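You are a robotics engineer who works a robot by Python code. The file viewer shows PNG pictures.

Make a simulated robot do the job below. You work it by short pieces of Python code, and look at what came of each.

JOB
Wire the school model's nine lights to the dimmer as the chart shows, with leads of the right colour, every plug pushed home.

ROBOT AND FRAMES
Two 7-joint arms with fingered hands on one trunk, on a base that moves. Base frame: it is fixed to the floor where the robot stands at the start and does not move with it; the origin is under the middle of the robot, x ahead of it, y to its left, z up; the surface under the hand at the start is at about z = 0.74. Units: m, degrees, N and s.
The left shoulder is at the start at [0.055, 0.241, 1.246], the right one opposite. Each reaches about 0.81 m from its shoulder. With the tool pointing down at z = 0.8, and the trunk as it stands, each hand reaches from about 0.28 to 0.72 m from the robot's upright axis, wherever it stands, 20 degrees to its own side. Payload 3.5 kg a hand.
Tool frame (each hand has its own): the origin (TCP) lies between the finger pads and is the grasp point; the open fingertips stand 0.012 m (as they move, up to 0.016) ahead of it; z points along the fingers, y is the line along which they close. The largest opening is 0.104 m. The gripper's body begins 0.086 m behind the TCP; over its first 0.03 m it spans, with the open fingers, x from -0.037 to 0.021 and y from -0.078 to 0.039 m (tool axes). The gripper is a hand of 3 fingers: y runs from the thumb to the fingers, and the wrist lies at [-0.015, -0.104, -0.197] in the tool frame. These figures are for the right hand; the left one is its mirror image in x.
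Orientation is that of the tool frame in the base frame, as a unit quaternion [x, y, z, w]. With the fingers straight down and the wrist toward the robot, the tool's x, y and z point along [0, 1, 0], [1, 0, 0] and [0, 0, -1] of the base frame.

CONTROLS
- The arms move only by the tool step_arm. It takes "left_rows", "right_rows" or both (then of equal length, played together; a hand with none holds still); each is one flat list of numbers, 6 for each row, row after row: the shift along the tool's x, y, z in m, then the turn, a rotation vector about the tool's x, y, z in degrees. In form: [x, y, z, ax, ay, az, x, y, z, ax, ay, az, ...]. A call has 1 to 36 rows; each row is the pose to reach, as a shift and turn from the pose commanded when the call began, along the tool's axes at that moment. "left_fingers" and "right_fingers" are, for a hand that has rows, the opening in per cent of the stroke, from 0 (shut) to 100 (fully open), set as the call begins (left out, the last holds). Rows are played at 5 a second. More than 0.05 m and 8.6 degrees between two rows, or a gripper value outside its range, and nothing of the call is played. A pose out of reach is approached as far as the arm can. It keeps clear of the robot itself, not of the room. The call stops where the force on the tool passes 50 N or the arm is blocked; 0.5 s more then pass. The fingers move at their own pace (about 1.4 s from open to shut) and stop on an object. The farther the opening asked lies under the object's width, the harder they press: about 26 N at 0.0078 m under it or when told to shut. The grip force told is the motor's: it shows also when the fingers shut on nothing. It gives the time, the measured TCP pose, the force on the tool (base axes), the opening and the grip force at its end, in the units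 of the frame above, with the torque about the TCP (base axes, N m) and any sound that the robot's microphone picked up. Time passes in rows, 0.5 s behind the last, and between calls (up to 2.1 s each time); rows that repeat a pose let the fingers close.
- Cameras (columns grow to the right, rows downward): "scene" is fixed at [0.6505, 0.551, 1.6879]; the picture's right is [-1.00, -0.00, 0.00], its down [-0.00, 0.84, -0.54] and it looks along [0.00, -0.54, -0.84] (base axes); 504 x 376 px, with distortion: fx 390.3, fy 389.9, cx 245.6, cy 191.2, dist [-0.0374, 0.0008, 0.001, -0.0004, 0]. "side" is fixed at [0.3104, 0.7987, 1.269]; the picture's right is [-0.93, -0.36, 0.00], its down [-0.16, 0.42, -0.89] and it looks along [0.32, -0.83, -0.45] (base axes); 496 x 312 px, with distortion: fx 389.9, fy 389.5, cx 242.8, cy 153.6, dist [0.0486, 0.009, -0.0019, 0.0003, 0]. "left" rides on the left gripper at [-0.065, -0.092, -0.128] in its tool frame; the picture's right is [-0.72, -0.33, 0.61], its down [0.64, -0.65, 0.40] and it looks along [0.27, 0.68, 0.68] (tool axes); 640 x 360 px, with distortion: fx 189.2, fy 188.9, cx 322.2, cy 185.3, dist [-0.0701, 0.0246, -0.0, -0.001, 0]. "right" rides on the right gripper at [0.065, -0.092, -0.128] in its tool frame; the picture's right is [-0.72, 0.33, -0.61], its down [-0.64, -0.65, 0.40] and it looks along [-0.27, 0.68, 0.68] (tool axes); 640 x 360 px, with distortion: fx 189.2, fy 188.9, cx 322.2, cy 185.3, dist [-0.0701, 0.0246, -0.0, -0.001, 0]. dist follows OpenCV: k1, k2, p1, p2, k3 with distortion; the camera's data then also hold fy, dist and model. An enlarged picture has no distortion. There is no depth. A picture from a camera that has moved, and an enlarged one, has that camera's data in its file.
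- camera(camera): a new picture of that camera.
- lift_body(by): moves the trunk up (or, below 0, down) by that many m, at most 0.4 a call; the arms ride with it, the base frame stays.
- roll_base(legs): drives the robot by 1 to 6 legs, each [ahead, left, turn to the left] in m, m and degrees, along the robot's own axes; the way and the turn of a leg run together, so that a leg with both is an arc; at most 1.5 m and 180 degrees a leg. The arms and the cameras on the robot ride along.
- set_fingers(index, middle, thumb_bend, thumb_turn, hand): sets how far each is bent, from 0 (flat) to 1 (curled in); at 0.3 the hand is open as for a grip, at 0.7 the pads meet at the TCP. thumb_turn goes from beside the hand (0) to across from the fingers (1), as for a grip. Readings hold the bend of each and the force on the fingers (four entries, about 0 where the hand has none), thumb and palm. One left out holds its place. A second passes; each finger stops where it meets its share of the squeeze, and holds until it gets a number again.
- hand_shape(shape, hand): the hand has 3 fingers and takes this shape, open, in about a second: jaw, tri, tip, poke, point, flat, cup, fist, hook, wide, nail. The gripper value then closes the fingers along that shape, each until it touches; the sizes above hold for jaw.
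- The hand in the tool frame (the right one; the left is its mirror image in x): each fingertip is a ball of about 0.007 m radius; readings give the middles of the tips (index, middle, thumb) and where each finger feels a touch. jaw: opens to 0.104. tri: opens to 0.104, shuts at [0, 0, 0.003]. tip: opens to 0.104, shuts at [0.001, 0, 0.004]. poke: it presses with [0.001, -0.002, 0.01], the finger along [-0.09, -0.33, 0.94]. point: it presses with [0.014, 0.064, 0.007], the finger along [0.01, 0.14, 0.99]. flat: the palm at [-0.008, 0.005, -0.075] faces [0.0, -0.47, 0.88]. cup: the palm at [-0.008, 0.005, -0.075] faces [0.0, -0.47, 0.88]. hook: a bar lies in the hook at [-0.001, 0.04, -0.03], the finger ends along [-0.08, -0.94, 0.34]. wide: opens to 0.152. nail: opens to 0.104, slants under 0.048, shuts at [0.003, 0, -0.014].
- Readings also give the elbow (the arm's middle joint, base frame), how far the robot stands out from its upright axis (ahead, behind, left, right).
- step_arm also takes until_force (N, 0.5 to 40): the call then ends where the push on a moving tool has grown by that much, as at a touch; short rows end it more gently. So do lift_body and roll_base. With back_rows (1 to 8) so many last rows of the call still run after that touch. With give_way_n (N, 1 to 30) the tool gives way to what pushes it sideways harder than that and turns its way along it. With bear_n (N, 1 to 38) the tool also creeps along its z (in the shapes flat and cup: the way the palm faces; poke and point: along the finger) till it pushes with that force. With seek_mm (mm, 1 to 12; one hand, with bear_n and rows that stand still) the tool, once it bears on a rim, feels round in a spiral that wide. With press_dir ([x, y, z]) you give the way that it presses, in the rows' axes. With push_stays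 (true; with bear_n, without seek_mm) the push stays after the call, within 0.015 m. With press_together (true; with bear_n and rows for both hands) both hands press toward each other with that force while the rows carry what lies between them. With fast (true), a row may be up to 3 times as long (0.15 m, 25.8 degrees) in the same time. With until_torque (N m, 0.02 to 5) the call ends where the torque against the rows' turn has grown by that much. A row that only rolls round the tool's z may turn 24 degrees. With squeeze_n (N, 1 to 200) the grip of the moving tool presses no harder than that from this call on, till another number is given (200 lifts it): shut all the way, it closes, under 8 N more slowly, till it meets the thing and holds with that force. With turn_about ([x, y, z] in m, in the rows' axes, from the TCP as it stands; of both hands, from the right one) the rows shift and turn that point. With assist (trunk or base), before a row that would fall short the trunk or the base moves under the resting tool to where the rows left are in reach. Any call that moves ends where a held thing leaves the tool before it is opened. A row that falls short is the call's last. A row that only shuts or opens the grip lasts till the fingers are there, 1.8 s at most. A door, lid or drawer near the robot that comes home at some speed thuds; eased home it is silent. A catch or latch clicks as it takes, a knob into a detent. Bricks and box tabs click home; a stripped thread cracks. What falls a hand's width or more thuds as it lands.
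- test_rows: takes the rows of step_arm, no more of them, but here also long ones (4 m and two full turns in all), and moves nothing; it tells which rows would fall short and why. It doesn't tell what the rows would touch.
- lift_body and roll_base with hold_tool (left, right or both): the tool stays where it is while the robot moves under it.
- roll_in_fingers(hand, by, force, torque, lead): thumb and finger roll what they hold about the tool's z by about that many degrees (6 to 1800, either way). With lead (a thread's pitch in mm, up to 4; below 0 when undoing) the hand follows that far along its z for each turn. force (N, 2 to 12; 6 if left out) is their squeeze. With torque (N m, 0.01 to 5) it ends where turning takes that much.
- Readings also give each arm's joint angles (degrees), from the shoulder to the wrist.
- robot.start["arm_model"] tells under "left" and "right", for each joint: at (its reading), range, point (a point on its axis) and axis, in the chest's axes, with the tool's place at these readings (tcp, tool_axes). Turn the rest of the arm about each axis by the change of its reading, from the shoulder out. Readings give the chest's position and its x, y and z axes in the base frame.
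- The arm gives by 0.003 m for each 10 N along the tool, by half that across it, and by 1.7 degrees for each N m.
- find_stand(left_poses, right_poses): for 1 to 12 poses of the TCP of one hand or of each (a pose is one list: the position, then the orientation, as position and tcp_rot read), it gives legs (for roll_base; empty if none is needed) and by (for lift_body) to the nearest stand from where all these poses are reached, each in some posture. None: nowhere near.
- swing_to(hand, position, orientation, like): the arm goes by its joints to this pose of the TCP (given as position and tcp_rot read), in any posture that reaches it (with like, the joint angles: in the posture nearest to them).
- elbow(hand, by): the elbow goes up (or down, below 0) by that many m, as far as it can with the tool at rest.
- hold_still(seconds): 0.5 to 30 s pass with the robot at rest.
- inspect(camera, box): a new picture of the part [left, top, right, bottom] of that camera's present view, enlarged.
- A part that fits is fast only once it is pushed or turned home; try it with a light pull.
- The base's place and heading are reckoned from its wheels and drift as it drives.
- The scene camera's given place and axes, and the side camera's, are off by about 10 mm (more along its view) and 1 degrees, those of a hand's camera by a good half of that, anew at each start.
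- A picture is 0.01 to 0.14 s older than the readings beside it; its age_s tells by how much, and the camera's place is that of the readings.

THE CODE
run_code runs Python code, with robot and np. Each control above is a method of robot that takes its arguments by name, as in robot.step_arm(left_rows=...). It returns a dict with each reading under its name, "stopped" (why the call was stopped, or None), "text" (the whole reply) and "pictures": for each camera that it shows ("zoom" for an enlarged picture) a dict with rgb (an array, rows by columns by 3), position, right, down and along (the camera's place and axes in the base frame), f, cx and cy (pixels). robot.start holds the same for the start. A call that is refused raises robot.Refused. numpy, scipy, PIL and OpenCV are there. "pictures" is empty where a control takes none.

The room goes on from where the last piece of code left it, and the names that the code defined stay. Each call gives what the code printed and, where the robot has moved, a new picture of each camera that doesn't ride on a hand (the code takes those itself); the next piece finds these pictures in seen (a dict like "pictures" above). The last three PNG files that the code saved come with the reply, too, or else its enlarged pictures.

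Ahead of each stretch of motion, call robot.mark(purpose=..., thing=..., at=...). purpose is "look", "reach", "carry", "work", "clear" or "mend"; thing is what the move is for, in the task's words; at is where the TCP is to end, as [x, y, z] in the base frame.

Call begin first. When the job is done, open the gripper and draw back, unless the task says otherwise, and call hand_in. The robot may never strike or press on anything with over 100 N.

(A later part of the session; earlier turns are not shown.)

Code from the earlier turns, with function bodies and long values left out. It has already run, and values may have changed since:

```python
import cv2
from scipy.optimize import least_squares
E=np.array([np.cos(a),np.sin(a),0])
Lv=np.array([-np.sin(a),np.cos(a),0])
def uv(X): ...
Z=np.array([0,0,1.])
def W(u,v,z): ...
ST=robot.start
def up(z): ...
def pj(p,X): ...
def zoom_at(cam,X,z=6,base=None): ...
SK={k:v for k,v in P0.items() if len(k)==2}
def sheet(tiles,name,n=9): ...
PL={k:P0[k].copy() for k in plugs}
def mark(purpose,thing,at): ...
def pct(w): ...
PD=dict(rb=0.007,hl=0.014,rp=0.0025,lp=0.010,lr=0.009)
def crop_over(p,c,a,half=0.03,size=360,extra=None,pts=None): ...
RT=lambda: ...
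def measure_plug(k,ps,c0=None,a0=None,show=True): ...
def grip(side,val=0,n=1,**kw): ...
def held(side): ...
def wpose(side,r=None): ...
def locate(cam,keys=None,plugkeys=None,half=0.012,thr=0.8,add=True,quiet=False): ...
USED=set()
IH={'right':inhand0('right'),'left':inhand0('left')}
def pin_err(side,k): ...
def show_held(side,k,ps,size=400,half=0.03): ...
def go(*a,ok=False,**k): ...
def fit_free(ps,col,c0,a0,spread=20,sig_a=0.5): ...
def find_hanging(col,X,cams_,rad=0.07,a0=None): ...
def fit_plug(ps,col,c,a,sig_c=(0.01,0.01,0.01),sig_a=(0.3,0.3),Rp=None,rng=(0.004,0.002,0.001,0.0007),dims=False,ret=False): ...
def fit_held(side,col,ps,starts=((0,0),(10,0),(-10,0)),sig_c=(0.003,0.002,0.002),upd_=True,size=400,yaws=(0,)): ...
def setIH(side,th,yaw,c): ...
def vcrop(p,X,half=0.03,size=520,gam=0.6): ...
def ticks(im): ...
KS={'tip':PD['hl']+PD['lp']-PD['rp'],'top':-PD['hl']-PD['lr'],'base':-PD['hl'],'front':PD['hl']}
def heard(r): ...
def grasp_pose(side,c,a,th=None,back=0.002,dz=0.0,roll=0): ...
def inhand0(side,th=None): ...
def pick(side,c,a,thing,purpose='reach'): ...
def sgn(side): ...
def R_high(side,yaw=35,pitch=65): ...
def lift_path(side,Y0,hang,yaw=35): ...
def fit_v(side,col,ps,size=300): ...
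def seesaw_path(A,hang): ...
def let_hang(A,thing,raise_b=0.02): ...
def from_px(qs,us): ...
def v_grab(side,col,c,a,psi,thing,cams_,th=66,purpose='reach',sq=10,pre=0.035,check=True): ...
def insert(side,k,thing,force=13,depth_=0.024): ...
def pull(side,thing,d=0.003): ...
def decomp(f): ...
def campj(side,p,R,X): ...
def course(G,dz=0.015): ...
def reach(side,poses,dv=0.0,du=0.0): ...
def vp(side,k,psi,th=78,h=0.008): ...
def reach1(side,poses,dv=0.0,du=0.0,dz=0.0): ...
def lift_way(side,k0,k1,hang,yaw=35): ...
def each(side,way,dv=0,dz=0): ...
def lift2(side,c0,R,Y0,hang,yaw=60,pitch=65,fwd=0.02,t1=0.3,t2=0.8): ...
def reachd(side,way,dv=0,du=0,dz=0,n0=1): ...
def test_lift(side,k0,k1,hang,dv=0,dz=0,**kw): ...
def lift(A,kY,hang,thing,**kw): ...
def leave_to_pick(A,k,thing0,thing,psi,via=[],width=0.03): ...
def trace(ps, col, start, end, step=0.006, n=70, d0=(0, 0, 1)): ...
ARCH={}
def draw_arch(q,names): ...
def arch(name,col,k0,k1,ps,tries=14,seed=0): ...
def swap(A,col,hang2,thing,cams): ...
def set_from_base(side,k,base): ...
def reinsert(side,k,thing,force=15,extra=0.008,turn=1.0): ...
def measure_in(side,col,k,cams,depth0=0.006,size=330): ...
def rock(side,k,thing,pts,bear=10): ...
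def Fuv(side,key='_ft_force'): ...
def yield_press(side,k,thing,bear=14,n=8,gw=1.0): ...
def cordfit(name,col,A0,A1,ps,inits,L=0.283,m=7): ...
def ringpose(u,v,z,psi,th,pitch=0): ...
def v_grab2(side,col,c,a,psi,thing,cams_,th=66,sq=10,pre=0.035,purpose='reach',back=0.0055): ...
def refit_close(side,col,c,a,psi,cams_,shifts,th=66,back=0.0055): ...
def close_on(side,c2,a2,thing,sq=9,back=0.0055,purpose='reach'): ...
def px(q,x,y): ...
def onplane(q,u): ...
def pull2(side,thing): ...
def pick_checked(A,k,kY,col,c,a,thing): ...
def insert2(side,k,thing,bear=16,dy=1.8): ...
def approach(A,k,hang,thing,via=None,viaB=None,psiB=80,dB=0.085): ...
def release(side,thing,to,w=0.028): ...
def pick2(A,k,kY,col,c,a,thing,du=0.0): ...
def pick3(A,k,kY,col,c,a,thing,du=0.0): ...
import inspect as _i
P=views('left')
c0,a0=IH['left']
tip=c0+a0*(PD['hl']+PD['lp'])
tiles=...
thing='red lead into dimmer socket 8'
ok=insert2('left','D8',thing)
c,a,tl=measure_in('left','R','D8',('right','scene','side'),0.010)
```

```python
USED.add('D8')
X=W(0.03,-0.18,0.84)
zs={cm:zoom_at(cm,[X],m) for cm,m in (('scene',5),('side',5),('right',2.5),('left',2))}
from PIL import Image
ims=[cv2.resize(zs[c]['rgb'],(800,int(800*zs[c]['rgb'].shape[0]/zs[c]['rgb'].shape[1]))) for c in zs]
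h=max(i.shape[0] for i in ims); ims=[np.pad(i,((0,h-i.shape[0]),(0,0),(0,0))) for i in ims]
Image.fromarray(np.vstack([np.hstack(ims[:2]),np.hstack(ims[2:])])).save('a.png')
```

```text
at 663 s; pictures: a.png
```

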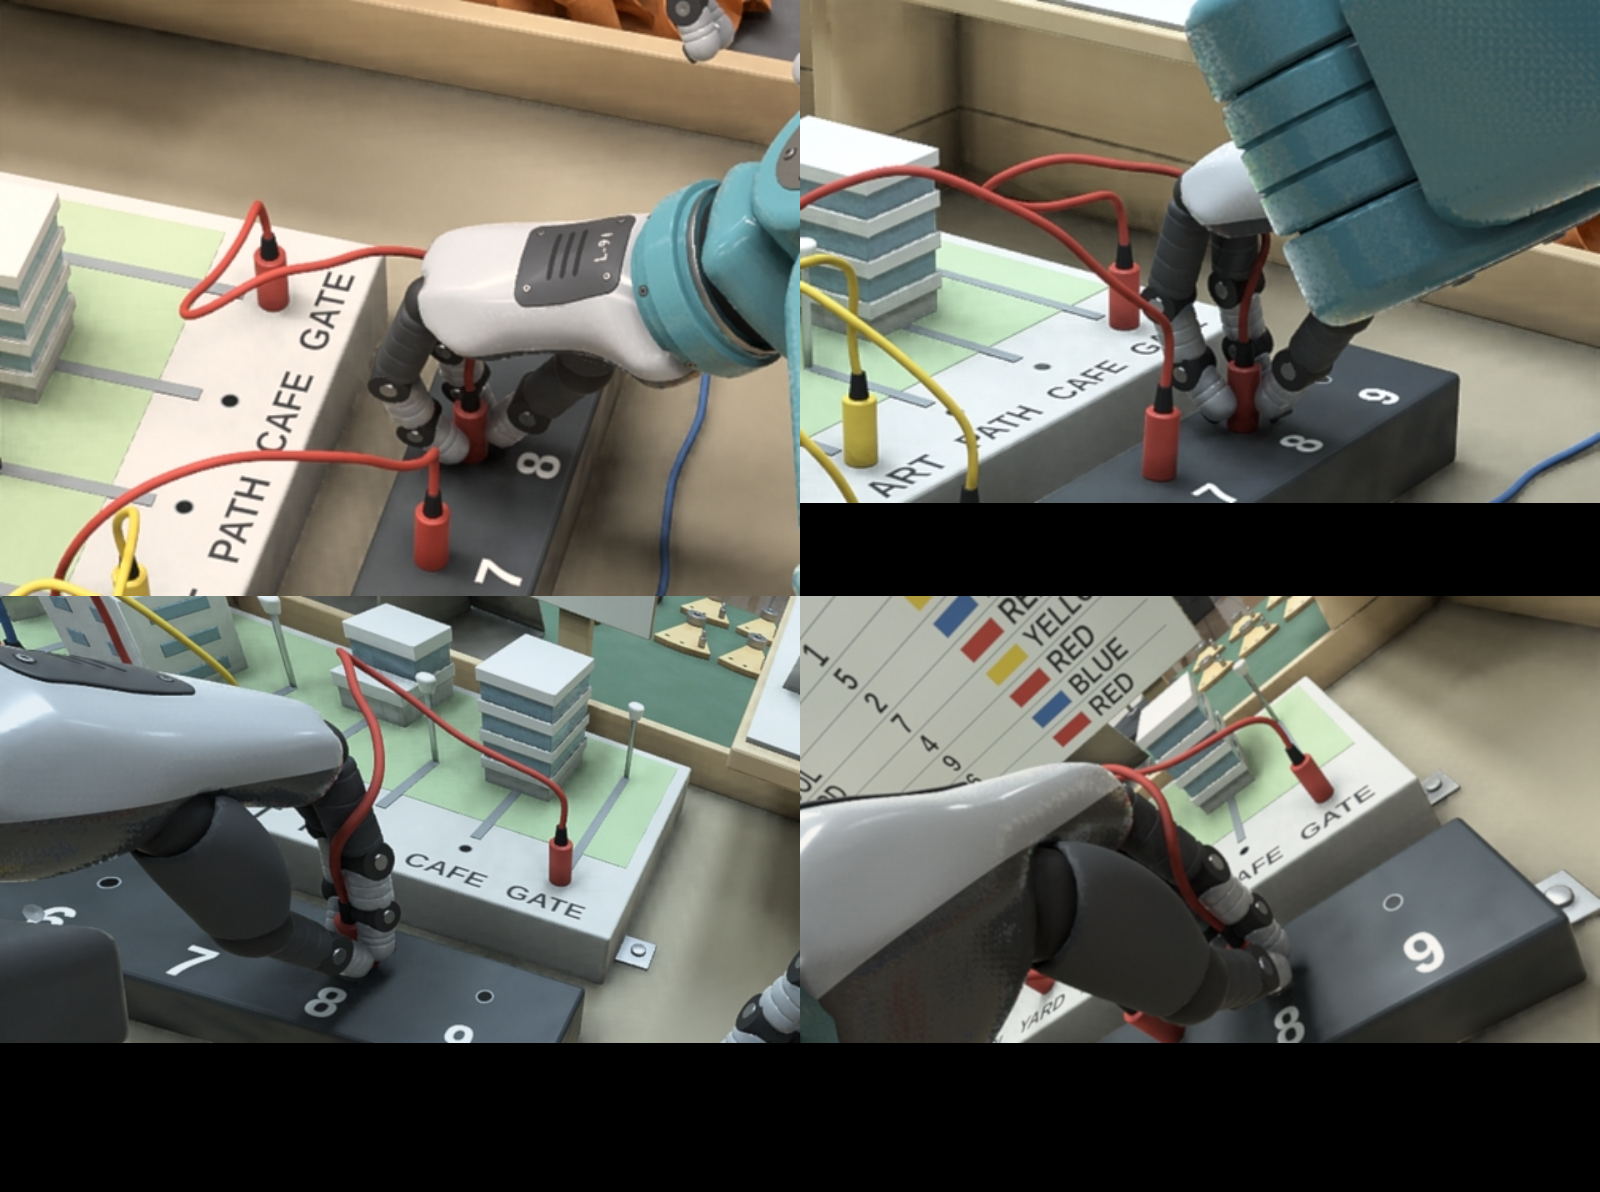

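```python
p,R=wpose('left'); out=p+up(0.034)+0.024*Lv-0.065*E
mark('clear','red lead in dimmer socket 8',out)
grip('left',pct(0.026),n=2)
r=go(left=[(p+up(0.012)+0.010*Lv,R),(p+up(0.028)+0.022*Lv-0.004*E,R),(p+up(0.034)+0.024*Lv-0.03*E,R),(out,R)],dp=0.01,until_force=2.5)
print(r['stopped'],heard(r))
X=W(0.03,-0.18,0.84)
def quad(X,spec=(('scene',5),('side',5),('right',2.5),('left',2)),name='a.png'):
    zs={cm:zoom_at(cm,[X],m) for cm,m in spec}
    ims=[cv2.resize(zs[c]['rgb'],(800,int(800*zs[c]['rgb'].shape[0]/zs[c]['rgb'].shape[1]))) for c in zs]
    rows=[]
    for j in range(0,len(ims),2):
        pr=ims[j:j+2]; h=max(i.shape[0] for i in pr); pr=[np.pad(i,((0,h-i.shape[0]),(0,0),(0,0))) for i in pr]
        if len(pr)==1: pr.append(np.zeros_like(pr[0]))
        rows.append(np.hstack(pr))
    Image.fromarray(np.vstack(rows)).save(name); return zs
zs=quad(X)
```

```text
t=665.3
 left pinch uvz=[-0.0069 -0.1693  0.7929] F=[-0.1  0.4 -0.5] w=0.0281 g=0.0
 right pinch uvz=[-0.0704 -0.3383  0.8485] F=[-0.   0.1  0.1] w=0.0272 g=0.2
t=669.6
 left pinch uvz=[-0.0721 -0.1451  0.8273] F=[ 0.1  0.  -0.6] w=0.0278 g=0.0
 right pinch uvz=[-0.0704 -0.3383  0.8485] F=[-0.2 -0.1 -0.1] w=0.0272 g=0.1
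None []
at 670 s; pictures: scene, side, a.png
```

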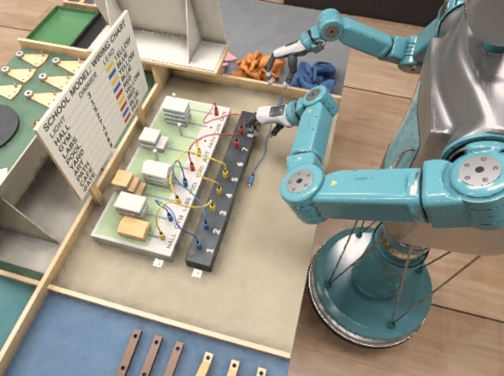

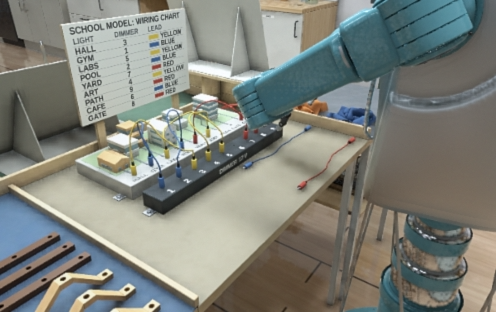

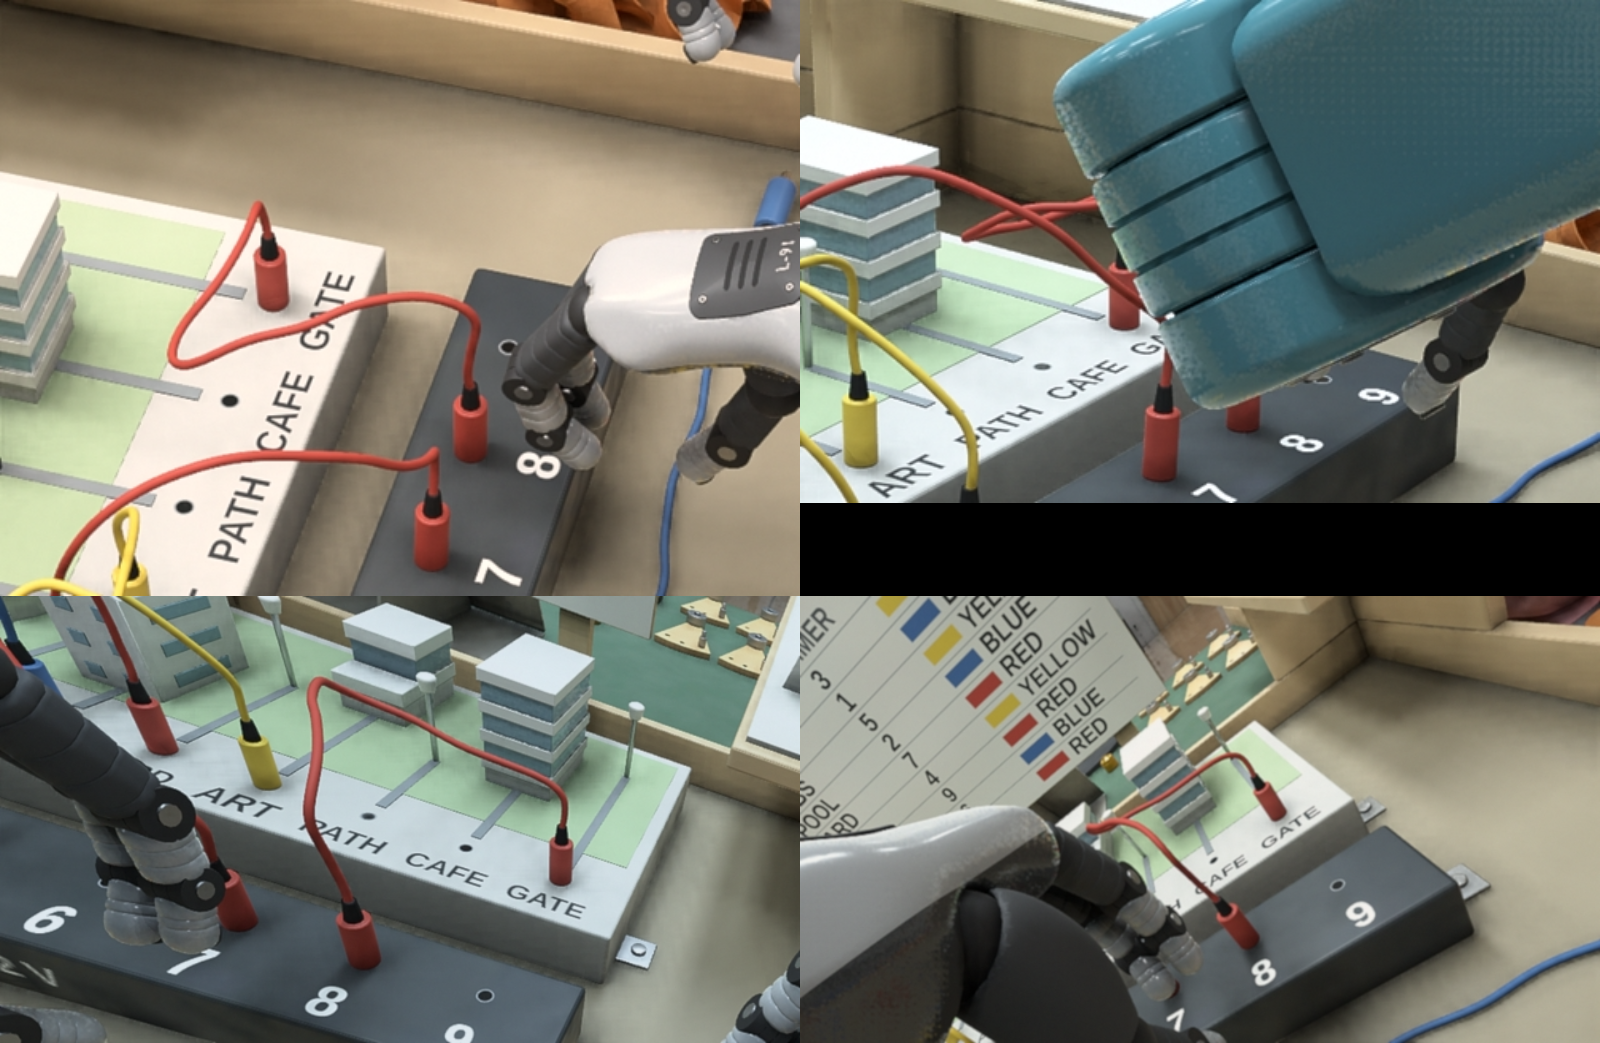

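```python
print({k:[tuple(np.round(uv(x),3).tolist()) for x in v[4::10]] for k,v in ARCH.items()})
locate('left'); locate('right')
X=W(0.06,-0.09,0.85)
zs={cm:zoom_at(cm,[X],m) for cm,m in (('scene',4),('side',3.5),('right',1.8),('left',1.8))}
top=lambda k: SK[k]+up(0.036)
ps=[zs[c] for c in ('scene','side','right','left')]
cordfit('Rb','R',top('M9'),top('D8'),[zs[c] for c in ('scene','right','left')],[[W(0.098,-0.215,0.845),W(0.105,-0.13,0.87),W(0.05,-0.155,0.865),W(0.005,-0.17,0.85)]])
cordfit('Ra','R',top('M5'),top('D7'),[zs[c] for c in ('scene','side')],[[W(0.097,0,0.85),W(0.07,-0.04,0.91),W(0.02,-0.09,0.88),W(0,-0.112,0.845)]])
cordfit('Yart','Y',top('M6'),top('D4'),[zs[c] for c in ('scene','side')],[[W(0.097,-0.05,0.85),W(0.08,0.0,0.89),W(0.03,0.04,0.89),W(0,0.056,0.845)]])
ims=[draw_arch(q,['Rb','Ra','Yart']) for q in ps]
Image.fromarray(np.vstack([np.hstack(ims[:2]),np.hstack(ims[2:])])).save('a.png')
```

```text
{'Yc': [(-0.0, 0.001, 0.837), (0.04, 0.013, 0.89), (0.093, 0.021, 0.906), (0.103, 0.064, 0.882), (0.102, 0.11, 0.843)], 'Ya': [(-0.005, 0.124, 0.838), (-0.009, 0.162, 0.891), (0.03, 0.19, 0.917), (0.085, 0.213, 0.907), (0.099, 0.223, 0.848)], 'Ba': [(0.008, 0.224, 0.84), (0.028, 0.237, 0.896), (0.056, 0.212, 0.921), (0.104, 0.188, 0.901), (0.103, 0.173, 0.845)], 'Bc': [(0.0, 0.164, 0.838), (0.039, 0.134, 0.87), (0.083, 0.116, 0.899), (0.099, 0.074, 0.905), (0.098, 0.054, 0.848)], 'Yb': [(-0.001, 0.062, 0.838), (0.033, 0.062, 0.889), (0.068, 0.028, 0.911), (0.088, -0.013, 0.892), (0.096, -0.053, 0.844)]}
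left located by D9 M8 | res 0.26 tcp shift [ 0.4 -0.5  1.3] turn [-0.03 -0.02  0.04]
right located by D9 M8 M7 | res 0.11 tcp shift [-0.3 -0.   0. ] turn [ 0.01 -0.01 -0.03]
Rb cost 53 len 0.281 [(0.098, -0.216, 0.835), (0.095, -0.189, 0.842), (0.099, -0.159, 0.842), (0.104, -0.134, 0.845), (0.088, -0.119, 0.855), (0.063, -0.127, 0.865), (0.036, -0.145, 0.871), (0.013, -0.159, 0.867), (-0.001, -0.166, 0.847), (0.0, -0.168, 0.815)]
Ra cost 32 len 0.279 [(0.098, 0.002, 0.838), (0.096, 0.002, 0.866), (0.085, -0.003, 0.891), (0.066, -0.014, 0.908), (0.043, -0.029, 0.912), (0.023, -0.046, 0.903), (0.012, -0.065, 0.886), (0.004, -0.084, 0.865), (-0.004, -0.1, 0.841), (0.0, -0.112, 0.815)]
Yart cost 104 len 0.272 [(0.096, -0.053, 0.837), (0.09, -0.043, 0.861), (0.092, -0.021, 0.871), (0.093, 0.005, 0.874), (0.07, 0.014, 0.882), (0.044, 0.012, 0.873), (0.019, 0.018, 0.872), (0.002, 0.037, 0.869), (-0.002, 0.056, 0.845), (0.0, 0.056, 0.815)]
at 670 s; pictures: a.png
```

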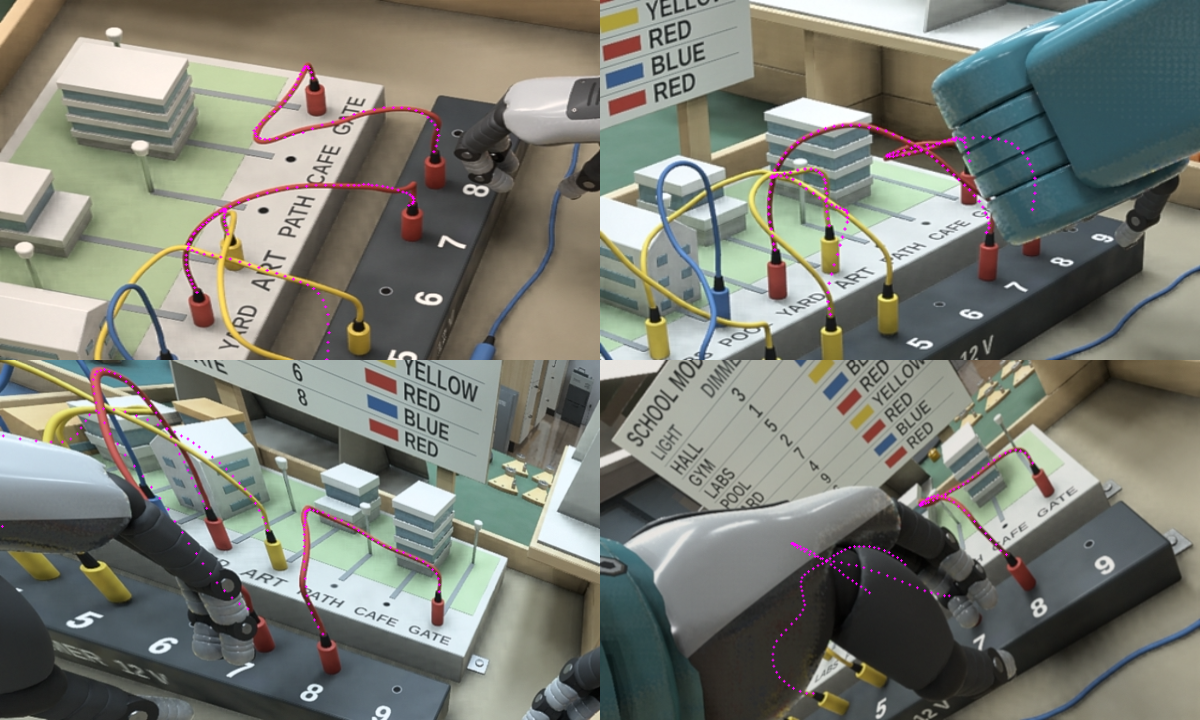

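```python
ARCH.pop('Yart',None)
hang=[-0.115,-0.05,0.805]
for yaw in (55,65):
    print(yaw,test_lift('right','BbR','BbL',hang,yaw=yaw,pitch=65))
print(np.round(uv(wpose('right')[0]),3))
g=grasp_pose('right',PL['BbR'],-Lv); print(np.round(uv(g[0]),3), np.degrees(np.arccos((np.trace(g[1].T@wpose('right')[1])-1)/2)))
```

```text
55 x10/14 the arm would 11
65 x12/15 the arm would 37
[-0.071 -0.34   0.852]
[-0.078 -0.369  0.734] 47.0129196649136
at 670 s; pictures: scene, side
```

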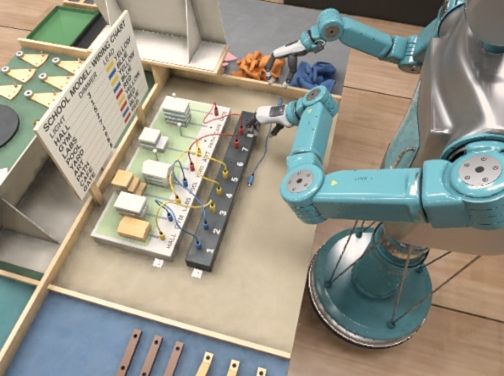

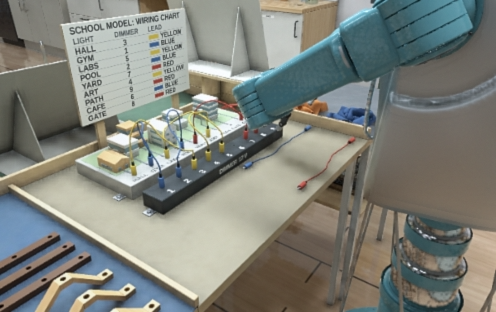

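```python
thing='blue lead for CAFE'
ps=approach('right','BbR',hang,thing,dB=0.09)
c,a,tl=measure_plug('BbR',ps)
sheet(tl,'a.png',3)
for yaw in (55,65):
    print(yaw,test_lift('right','BbR','BbL',hang,yaw=yaw,pitch=65))
```

```text
t=673.5
 left pinch uvz=[-0.1102  0.039   0.8269] F=[ 0.2 -0.3  0.8] w=0.0304 g=0.0
 right pinch uvz=[-0.0799 -0.36    0.7745] F=[-0.1 -0.   0. ] w=0.0219 g=0.1
right located by D9 | res 0.02 tcp shift [-0.2  1.  -0.1] turn [0.01 0.   0.02]
left located by D6 D9 M7 | res 0.23 tcp shift [-0.1 -0.8  0.2] turn [-0.02  0.02 -0.08]
BbR uvz [-0.0795 -0.362   0.7447] d [-0.1806  0.51   -1.9753] yaw -1.9 [88, 85, 60] 0.89 [0.12 0.26 0.19 0.59 0.51]
55 ok
65 ok
at 674 s; pictures: scene, side, a.png
```

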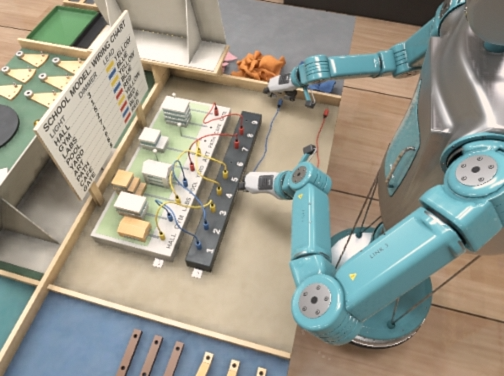

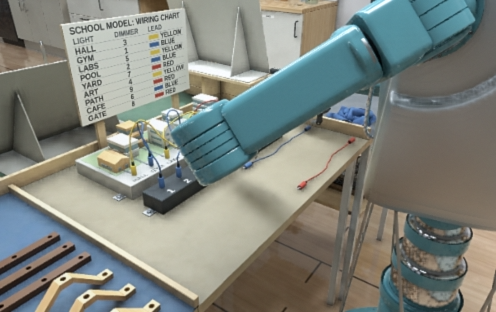

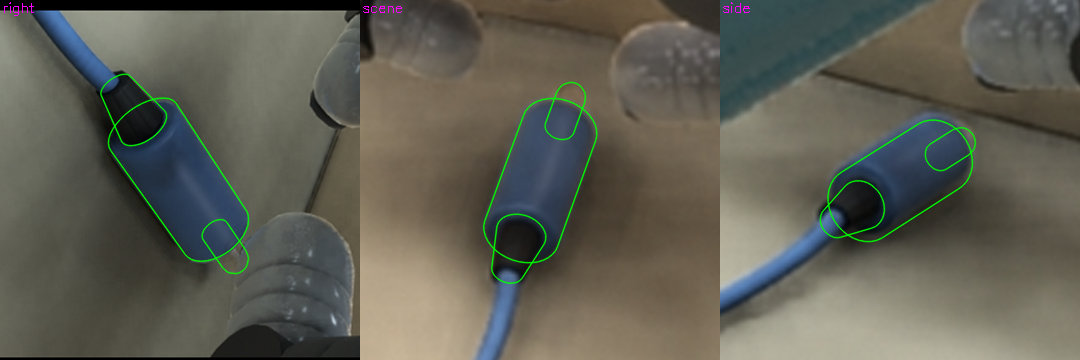

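```python
good,tl=pick2('right','BbR','BbL','B',c,a,thing)
sheet(tl,'a.png',3)
```

```text
height 1.4 [[0.0063, 0.0144, -0.0074], None, None]
t=678.2
 left pinch uvz=[-0.1103  0.0383  0.8271] F=[-0.1  0.1  0.1] w=0.0304 g=0.1
 right pinch uvz=[-0.0804 -0.3622  0.748 ] F=[0.2 0.  1.8] w=0.0079 g=5.2
  >> right_touch: [[0.0028, 0.0055, -0.0113], -, [0.003, -0.0075, -0.0136]]
0.0067 [3.4, 0.1, 0.1, 0.1, 3.4, 0.1] [[0.003, 0.0049, -0.0129], None, [0.003, -0.008, -0.0128]]
right in hand c [  5.3  -0.2 -11.2] theta,yaw [25.4  0.1] pinch from front 12.2 [25, 63, 49] 0.83 [0.43 0.16 0.17 0.92 1.13] | tilt u,v [ -1.6 -86.3]
good True
at 679 s; pictures: scene, side, a.png
```

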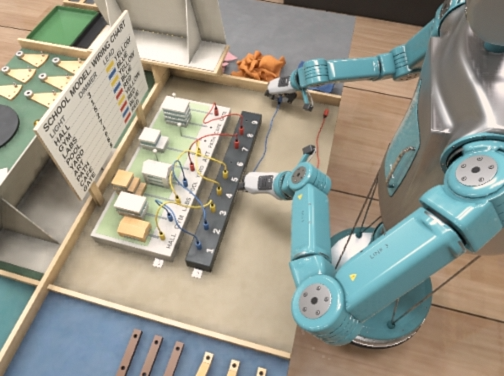

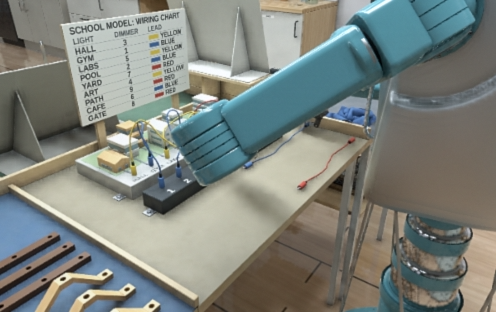

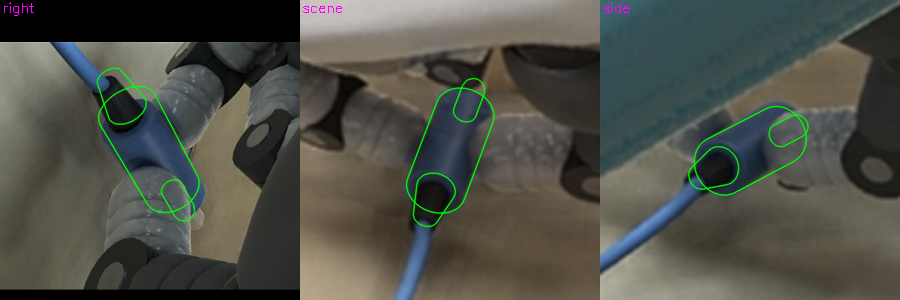

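```python
r=lift('right','BbL',hang,thing,yaw=60,pitch=65,fwd=0.0)
print(r['right_width'],r['right_finger forces'])
locate('left')
X=W(hang[0]+0.015,hang[1]+0.012,hang[2]-0.008)
res=find_hanging('B',X,('left','scene','side'),rad=0.035)
print(res[:2] if isinstance(res,tuple) else res)
```

```text
23 rows: every row is in reach
t=684.3
 left pinch uvz=[-0.1103  0.0383  0.8271] F=[-0.7 -0.3 -0.1] w=0.0304 g=0.1
 right pinch uvz=[-0.0608 -0.0856  1.1005] F=[ 0.1 -0.3 -0.3] w=0.0070 g=4.7
  >> right_touch: [[0.0013, 0.004, -0.0109], -, [0.0035, -0.0076, -0.0133]]
0.007 [5.5, 0.0, 0.0, 0.1, 5.6, 0.0]
left located by D6 D9 M7 | res 0.12 tcp shift [0.5 0.9 0.3] turn [-0.02 -0.03  0.04]
plug at [-0.0957 -0.0442  0.7813] axis [-0.01  0.18 -0.98] [3, 36, 9] 0.50 [0.34 0.75 0.53 2.16 4.46]
(array([ 0.6105, -0.1071,  0.7813]), array([ 0.0339,  0.1745, -0.9841]))
at 690 s; pictures: scene, side, 3369_zoom.png, 3371_zoom.png, 3373_zoom.png
```

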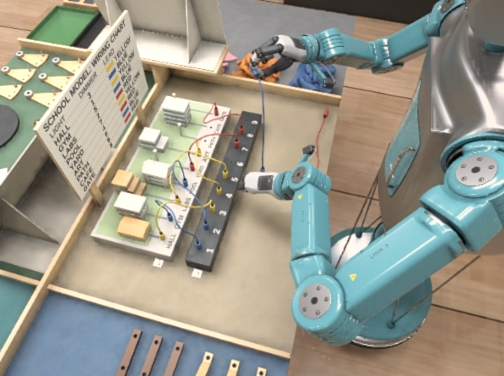

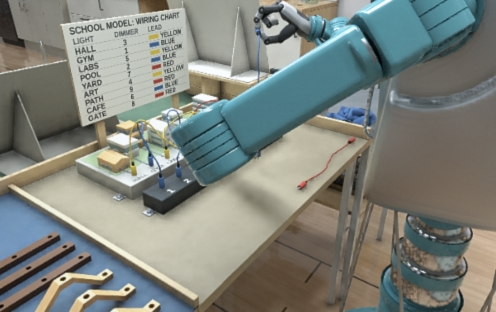

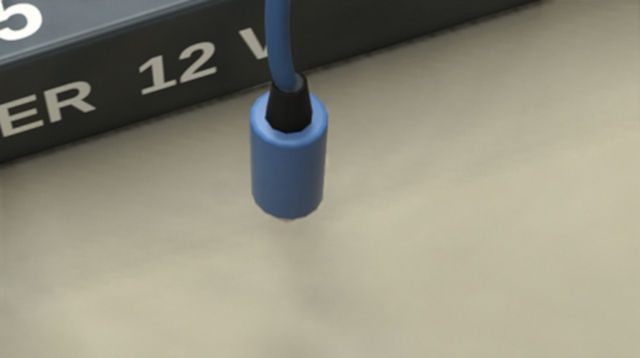

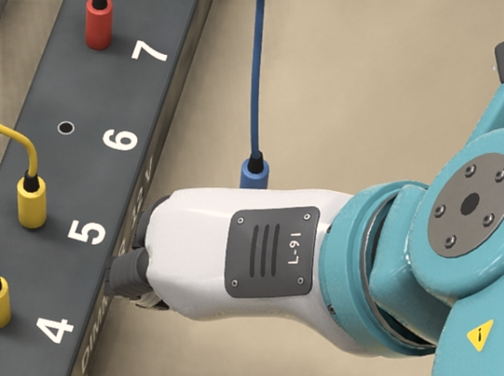

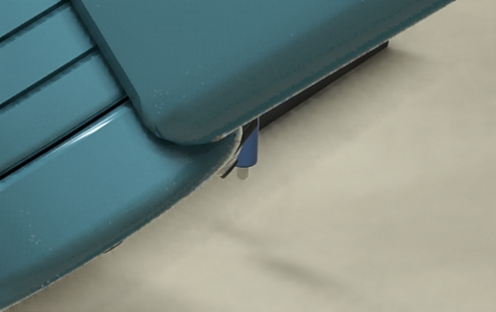

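```python
cH,aH=res[0],res[1]
locate('right')
ps=[zoom_at(cm,[cH],6) for cm in ('left','scene','side','right')]
sheet([crop_over(q,cH,aH,size=330,half=0.04) for q in ps],'a.png',4)
```

```text
right locate: nothing seen
at 690 s; pictures: a.png
```

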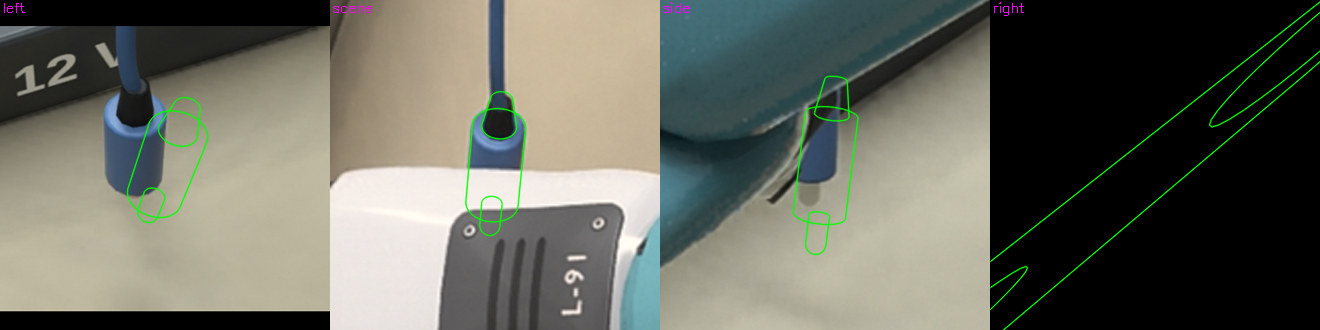

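```python
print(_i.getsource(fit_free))
ps3=ps[:3]; best=None
for dv in (0.004,0.008,0.012):
  for dz in (0.006,0.010,0.014):
    try: c2,a2,info=fit_plug(ps3,'B',cH+dv*Lv+up(dz),-Z+0.08*Lv,sig_c=(0.004,0.004,0.004),sig_a=(0.15,0.15),Rp=RT(),rng=(0.004,0.002,0.001,0.0006))
    except Exception as e: continue
    sc=sum(info['n'])*(1.3-info['rms'])
    if best is None or sc>best[0]: best=(sc,c2,a2,info)
sc,cH,aH,info=best; print(np.round(uv(cH),4),np.round(aH@RT(),2),info)
sheet([crop_over(q,cH,aH,size=330,half=0.04) for q in ps3],'a.png',3)
```

```text
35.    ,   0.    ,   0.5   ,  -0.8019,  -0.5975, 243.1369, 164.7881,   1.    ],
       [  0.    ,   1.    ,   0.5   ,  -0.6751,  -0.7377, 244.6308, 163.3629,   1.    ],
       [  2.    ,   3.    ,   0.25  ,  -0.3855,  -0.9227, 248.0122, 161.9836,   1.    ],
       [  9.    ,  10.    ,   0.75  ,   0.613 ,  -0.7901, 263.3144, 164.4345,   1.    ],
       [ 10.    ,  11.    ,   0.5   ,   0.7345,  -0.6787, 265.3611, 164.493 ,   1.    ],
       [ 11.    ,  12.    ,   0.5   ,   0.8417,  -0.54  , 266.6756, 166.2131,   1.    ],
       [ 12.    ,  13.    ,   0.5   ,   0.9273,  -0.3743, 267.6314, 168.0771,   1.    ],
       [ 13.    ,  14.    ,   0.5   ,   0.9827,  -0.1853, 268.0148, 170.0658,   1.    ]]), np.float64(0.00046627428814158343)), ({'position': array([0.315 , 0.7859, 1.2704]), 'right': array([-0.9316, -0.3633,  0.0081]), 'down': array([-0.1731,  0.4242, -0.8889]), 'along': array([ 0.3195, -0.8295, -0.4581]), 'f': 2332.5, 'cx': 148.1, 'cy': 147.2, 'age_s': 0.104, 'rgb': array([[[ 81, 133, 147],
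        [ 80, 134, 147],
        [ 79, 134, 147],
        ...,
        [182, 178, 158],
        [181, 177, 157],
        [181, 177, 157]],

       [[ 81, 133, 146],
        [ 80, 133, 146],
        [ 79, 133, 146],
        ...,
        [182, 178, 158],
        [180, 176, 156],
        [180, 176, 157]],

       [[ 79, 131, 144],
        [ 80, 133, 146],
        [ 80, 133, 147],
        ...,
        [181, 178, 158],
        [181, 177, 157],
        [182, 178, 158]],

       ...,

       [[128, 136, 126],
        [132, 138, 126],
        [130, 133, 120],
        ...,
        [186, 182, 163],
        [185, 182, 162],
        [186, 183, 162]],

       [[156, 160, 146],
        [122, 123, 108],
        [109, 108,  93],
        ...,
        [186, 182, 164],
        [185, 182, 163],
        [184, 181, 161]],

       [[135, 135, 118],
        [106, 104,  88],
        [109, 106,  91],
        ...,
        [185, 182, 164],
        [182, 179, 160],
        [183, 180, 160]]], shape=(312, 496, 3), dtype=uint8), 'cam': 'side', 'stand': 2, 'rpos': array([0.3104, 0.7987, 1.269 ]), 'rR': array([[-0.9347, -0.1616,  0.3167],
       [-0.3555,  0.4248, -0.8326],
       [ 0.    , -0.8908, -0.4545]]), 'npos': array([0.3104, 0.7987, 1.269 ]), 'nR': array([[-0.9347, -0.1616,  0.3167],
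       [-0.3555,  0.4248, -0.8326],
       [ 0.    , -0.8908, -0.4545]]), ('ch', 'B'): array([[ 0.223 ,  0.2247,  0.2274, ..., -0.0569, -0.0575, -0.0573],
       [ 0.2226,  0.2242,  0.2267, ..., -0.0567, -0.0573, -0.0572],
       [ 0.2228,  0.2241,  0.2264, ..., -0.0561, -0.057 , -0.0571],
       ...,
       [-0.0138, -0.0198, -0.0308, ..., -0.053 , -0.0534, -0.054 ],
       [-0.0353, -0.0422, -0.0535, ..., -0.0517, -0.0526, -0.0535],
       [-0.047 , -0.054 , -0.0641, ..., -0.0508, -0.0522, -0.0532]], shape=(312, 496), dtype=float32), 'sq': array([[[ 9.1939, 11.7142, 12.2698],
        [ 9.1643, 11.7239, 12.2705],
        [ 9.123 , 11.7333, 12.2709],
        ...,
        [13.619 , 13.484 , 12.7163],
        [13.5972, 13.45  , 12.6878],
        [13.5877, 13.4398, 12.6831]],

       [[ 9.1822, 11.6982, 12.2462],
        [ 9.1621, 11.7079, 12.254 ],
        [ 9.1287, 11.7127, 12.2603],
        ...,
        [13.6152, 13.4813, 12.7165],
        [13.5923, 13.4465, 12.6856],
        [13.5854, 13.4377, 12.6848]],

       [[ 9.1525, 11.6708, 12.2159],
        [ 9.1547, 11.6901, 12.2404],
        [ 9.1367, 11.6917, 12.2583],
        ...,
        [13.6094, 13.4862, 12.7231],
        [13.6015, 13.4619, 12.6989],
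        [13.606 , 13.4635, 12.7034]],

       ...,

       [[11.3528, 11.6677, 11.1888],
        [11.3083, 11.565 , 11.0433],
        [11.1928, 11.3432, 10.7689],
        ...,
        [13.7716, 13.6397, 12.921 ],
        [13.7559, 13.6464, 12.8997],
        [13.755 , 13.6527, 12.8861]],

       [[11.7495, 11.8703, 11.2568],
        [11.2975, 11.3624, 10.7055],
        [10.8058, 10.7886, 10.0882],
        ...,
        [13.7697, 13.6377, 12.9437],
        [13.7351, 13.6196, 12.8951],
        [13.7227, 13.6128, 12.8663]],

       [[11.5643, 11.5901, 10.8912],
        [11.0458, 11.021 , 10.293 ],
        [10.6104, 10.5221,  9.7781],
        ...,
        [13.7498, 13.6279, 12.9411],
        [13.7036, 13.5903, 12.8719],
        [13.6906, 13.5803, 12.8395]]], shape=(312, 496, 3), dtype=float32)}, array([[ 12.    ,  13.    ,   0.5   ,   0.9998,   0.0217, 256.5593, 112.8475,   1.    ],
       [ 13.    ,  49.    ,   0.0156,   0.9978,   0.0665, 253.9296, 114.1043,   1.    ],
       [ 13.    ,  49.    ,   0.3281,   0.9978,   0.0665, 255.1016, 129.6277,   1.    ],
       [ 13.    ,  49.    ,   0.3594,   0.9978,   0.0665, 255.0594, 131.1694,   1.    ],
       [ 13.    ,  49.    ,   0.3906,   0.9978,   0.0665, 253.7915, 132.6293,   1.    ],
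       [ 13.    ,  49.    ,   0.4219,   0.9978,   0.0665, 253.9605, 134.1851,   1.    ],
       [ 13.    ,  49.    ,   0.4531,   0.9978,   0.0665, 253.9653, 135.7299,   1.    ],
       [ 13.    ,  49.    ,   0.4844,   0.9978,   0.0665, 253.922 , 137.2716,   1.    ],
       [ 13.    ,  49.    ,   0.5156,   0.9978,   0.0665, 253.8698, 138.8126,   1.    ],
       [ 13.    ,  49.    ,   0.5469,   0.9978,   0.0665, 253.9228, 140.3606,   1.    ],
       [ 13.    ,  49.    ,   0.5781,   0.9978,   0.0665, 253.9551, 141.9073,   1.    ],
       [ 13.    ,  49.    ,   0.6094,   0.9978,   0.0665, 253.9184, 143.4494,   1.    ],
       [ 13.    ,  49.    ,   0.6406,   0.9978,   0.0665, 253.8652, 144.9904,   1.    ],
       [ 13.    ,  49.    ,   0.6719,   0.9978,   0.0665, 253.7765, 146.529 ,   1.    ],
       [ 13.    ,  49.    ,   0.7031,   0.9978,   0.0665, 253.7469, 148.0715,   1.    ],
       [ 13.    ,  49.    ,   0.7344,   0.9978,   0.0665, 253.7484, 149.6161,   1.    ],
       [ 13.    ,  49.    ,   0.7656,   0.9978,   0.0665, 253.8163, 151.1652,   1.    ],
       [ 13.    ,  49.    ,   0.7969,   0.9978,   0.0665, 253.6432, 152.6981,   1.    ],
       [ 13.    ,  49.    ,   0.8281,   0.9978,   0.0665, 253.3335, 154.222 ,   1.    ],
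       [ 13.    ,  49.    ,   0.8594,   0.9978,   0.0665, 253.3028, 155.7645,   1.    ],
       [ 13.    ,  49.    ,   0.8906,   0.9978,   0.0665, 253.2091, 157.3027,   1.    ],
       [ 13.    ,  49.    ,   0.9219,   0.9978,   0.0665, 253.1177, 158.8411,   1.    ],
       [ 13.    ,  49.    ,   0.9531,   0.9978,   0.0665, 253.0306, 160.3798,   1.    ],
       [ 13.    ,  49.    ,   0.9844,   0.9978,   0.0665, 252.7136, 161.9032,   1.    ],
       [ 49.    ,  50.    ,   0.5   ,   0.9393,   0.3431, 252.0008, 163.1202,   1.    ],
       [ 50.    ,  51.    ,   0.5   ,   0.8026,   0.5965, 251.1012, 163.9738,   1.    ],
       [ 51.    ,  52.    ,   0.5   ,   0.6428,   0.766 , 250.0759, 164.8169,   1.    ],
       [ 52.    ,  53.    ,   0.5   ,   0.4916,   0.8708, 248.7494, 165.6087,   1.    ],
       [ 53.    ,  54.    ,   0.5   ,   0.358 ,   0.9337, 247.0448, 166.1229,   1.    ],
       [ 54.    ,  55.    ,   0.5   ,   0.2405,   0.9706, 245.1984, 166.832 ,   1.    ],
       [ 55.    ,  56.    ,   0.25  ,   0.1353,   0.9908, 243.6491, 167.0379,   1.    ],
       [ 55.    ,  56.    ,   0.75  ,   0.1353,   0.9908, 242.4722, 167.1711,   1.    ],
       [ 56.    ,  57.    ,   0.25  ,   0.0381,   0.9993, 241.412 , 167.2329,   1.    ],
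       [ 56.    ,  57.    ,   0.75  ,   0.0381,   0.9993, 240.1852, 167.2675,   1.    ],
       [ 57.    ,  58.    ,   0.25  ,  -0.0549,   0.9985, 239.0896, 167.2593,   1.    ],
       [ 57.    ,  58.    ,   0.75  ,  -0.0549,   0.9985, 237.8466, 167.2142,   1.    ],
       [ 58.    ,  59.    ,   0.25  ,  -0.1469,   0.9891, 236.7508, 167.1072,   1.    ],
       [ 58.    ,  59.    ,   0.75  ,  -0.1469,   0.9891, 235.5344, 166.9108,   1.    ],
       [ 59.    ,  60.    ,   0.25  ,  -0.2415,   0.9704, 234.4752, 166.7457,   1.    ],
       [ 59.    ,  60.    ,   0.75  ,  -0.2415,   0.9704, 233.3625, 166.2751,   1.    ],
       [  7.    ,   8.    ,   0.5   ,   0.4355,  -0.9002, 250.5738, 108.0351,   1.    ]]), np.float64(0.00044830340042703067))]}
at 690 s; pictures: a.png
```

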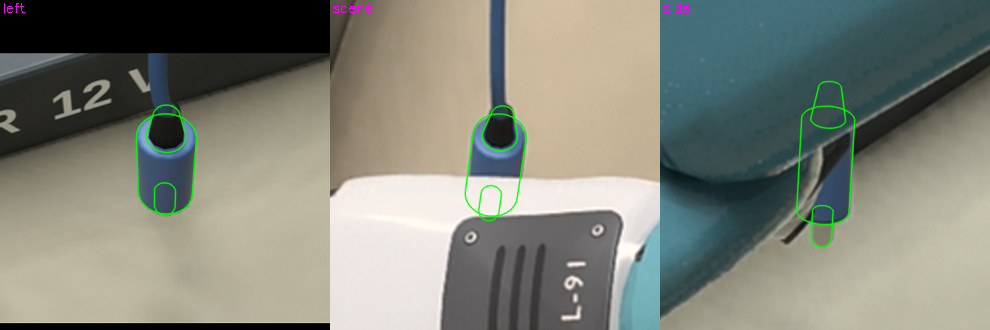

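```python
print(np.round(uv(cH),4),np.round(aH@RT(),2),info['n'])
ok,c2,a2,tl=v_grab2('left','B',cH,aH,-80,thing,('left','scene','side'),back=0.003)
print(ok)
if ok:
    ps=[zoom_at(cm,[held('left')[0]],6) for cm in ('left','scene','side')]
    tl+=fit_v('left','B',ps)
sheet(tl,'a.png',3)
```

```text
[-0.0971 -0.0355  0.7965] [ 0.06 -0.04 -1.  ] [65, 36, 41]
in tool [2.1 1.9 6.6] [65.2  3.7] [49, 0, 0] 0.65 off [-0.5  0.4  1.9]
[[-0.0089, 0.0098, 0.004], [0.0075, 0.0081, 0.0039], [0.0004, -0.0103, 0.0024]] [2.2, 3.7, 0.0, 0.0, 5.9, 0.0] 0.0056
True
left in hand [0.8 6.  5.9] [70.2 -5.5] [31, 0, 0] 0.54 [0.49 1.03 1.08 5.2  1.65]
at 693 s; pictures: scene, side, a.png
```

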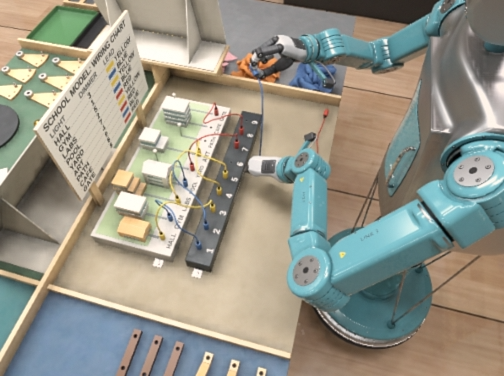

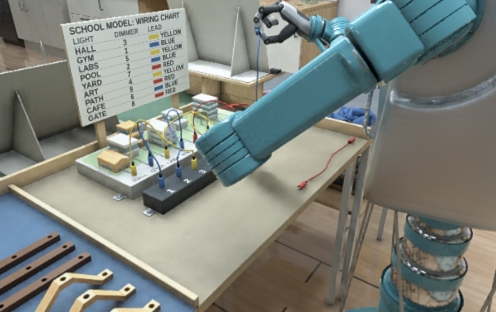

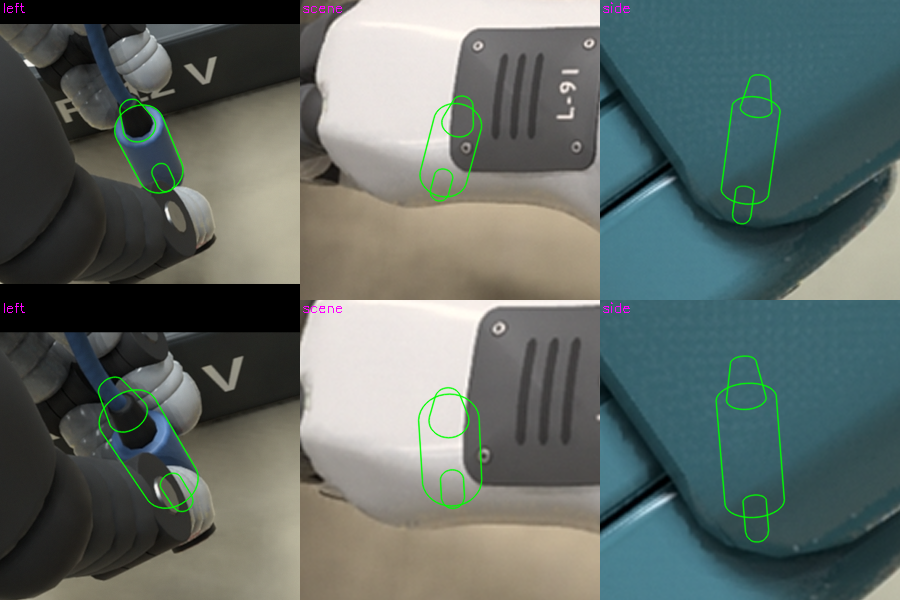

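```python
r=robot.camera(camera='left'); 
print({k:r[k] for k in r if k.startswith('left_') and k in ('left_width','left_fingertips','left_finger forces','left_touch','left_ft_force')})
p,R=wpose('left'); X=p+R@np.array([0,0.002,0.004])
q=zoom_at('left',[X],6); q=vcrop(q,X,half=0.035,size=700,gam=0.7)
Image.fromarray(ticks(q['rgb'])).save('a.png'); qL=q
print(KS)
```

```text
{}
{'tip': 0.0204, 'top': -0.0219, 'base': -0.0129, 'front': 0.0129}
at 693 s; pictures: a.png
```

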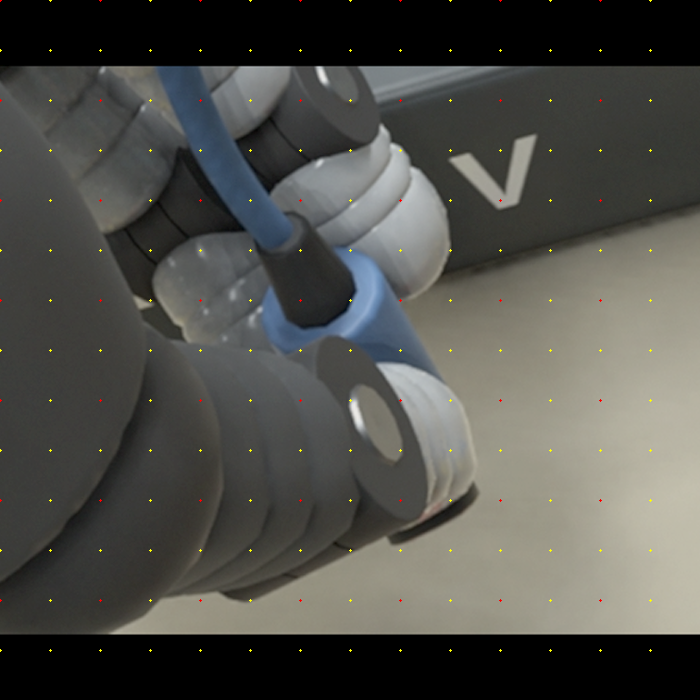

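```python
p,R=wpose('left')
def f_(x,keys,q):
    t,y=np.radians(x[3:5]); a=np.array([np.cos(t)*np.cos(y),np.sin(y),np.sin(t)*np.cos(y)]); c=x[:3]*1e-3; r=[]
    mm=((p-q['position'])@q['along'])/q['f']*1e3
    for k,u in keys.items(): r+=list((pj(q,p+R@(c+a*KS[k]))[0]-u)*mm/0.3)
    s=(0.0035-c[2])/a[2]; m=(c+a*s)*1e3
    r+=[(m[0]-0.0)/0.7,(m[1]-1.0)/1.5,(x[3]-72)/10,(x[4])/10]
    return r
s=least_squares(f_,[1,1,7,72,0],args=({'top':(283,232),'base':(319,297)},qL)); print(np.round(s.x,1),np.round(s.fun,1))
print(ST['left_fingertips'],ST['left_finger forces'],ST['left_width'])
```

```text
[  1.3   0.2   6.9  68.3 -11.4] [ 0.2  0.3 -0.2 -0.3 -0.2 -0.1 -0.4 -1.1]
[[-0.0089, 0.0098, 0.004], [0.0075, 0.0081, 0.0039], [0.0004, -0.0103, 0.0024]] [2.2, 3.7, 0.0, 0.0, 5.9, 0.0] 0.0056
at 693 s; pictures: none, as the robot has not moved
```

```python
setIH('left',70,-9,[1.2,1.0,6.9])
hang2=[-0.11,-0.12,0.80]
tl=swap('right','B',hang2,thing,None)
print(ST['left_fingertips'],ST['left_finger forces'],ST['left_width'],ST['right_finger forces'])
sheet(tl,'a.png',4)
```

```text
d 0.239  d 0.216  d 0.210  d 0.254
17 rows: every row is in reach
t=695.6
 left pinch uvz=[-0.0744  0.0255  0.9522] F=[ 0.2 -0.5 -0.8] w=0.0072 g=6.4
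 right pinch uvz=[-0.0905 -0.1927  0.9385] F=[-0.8  0.2 -0.4] w=0.0001 g=3.4
  >> left_touch: [[-0.0051, 0.006, 0.0024], [0.0058, 0.0048, 0.0051], [0.0009, -0.0061, 0.0034]]
  >> heard: thud
  >> stopped in row 12 (right hand): the held thing left the tool; the commanded pose is now the measured one
Traceback (most recent call last):
  File "code257", line 3, in <module>
    tl=swap('right','B',hang2,thing,None)
  File "code144", line 6, in swap
    r=go(dp=0.022,da=6,**w)
  File "code59", line 6, in go
    if r is not None and r['stopped'] is not None and not ok and 'until_force' not in k and 'bear_n' not in k: raise RuntimeError('STOPPED '+r['stopped'])
                                                                                                               ^^^^^^^^^^^^^^^^^^^^^^^^^^^^^^^^^^^^^^^^^^^
RuntimeError: STOPPED stopped in row 12 (right hand): the held thing left the tool; the commanded pose is now the measured one
at 696 s; pictures: scene, side
```

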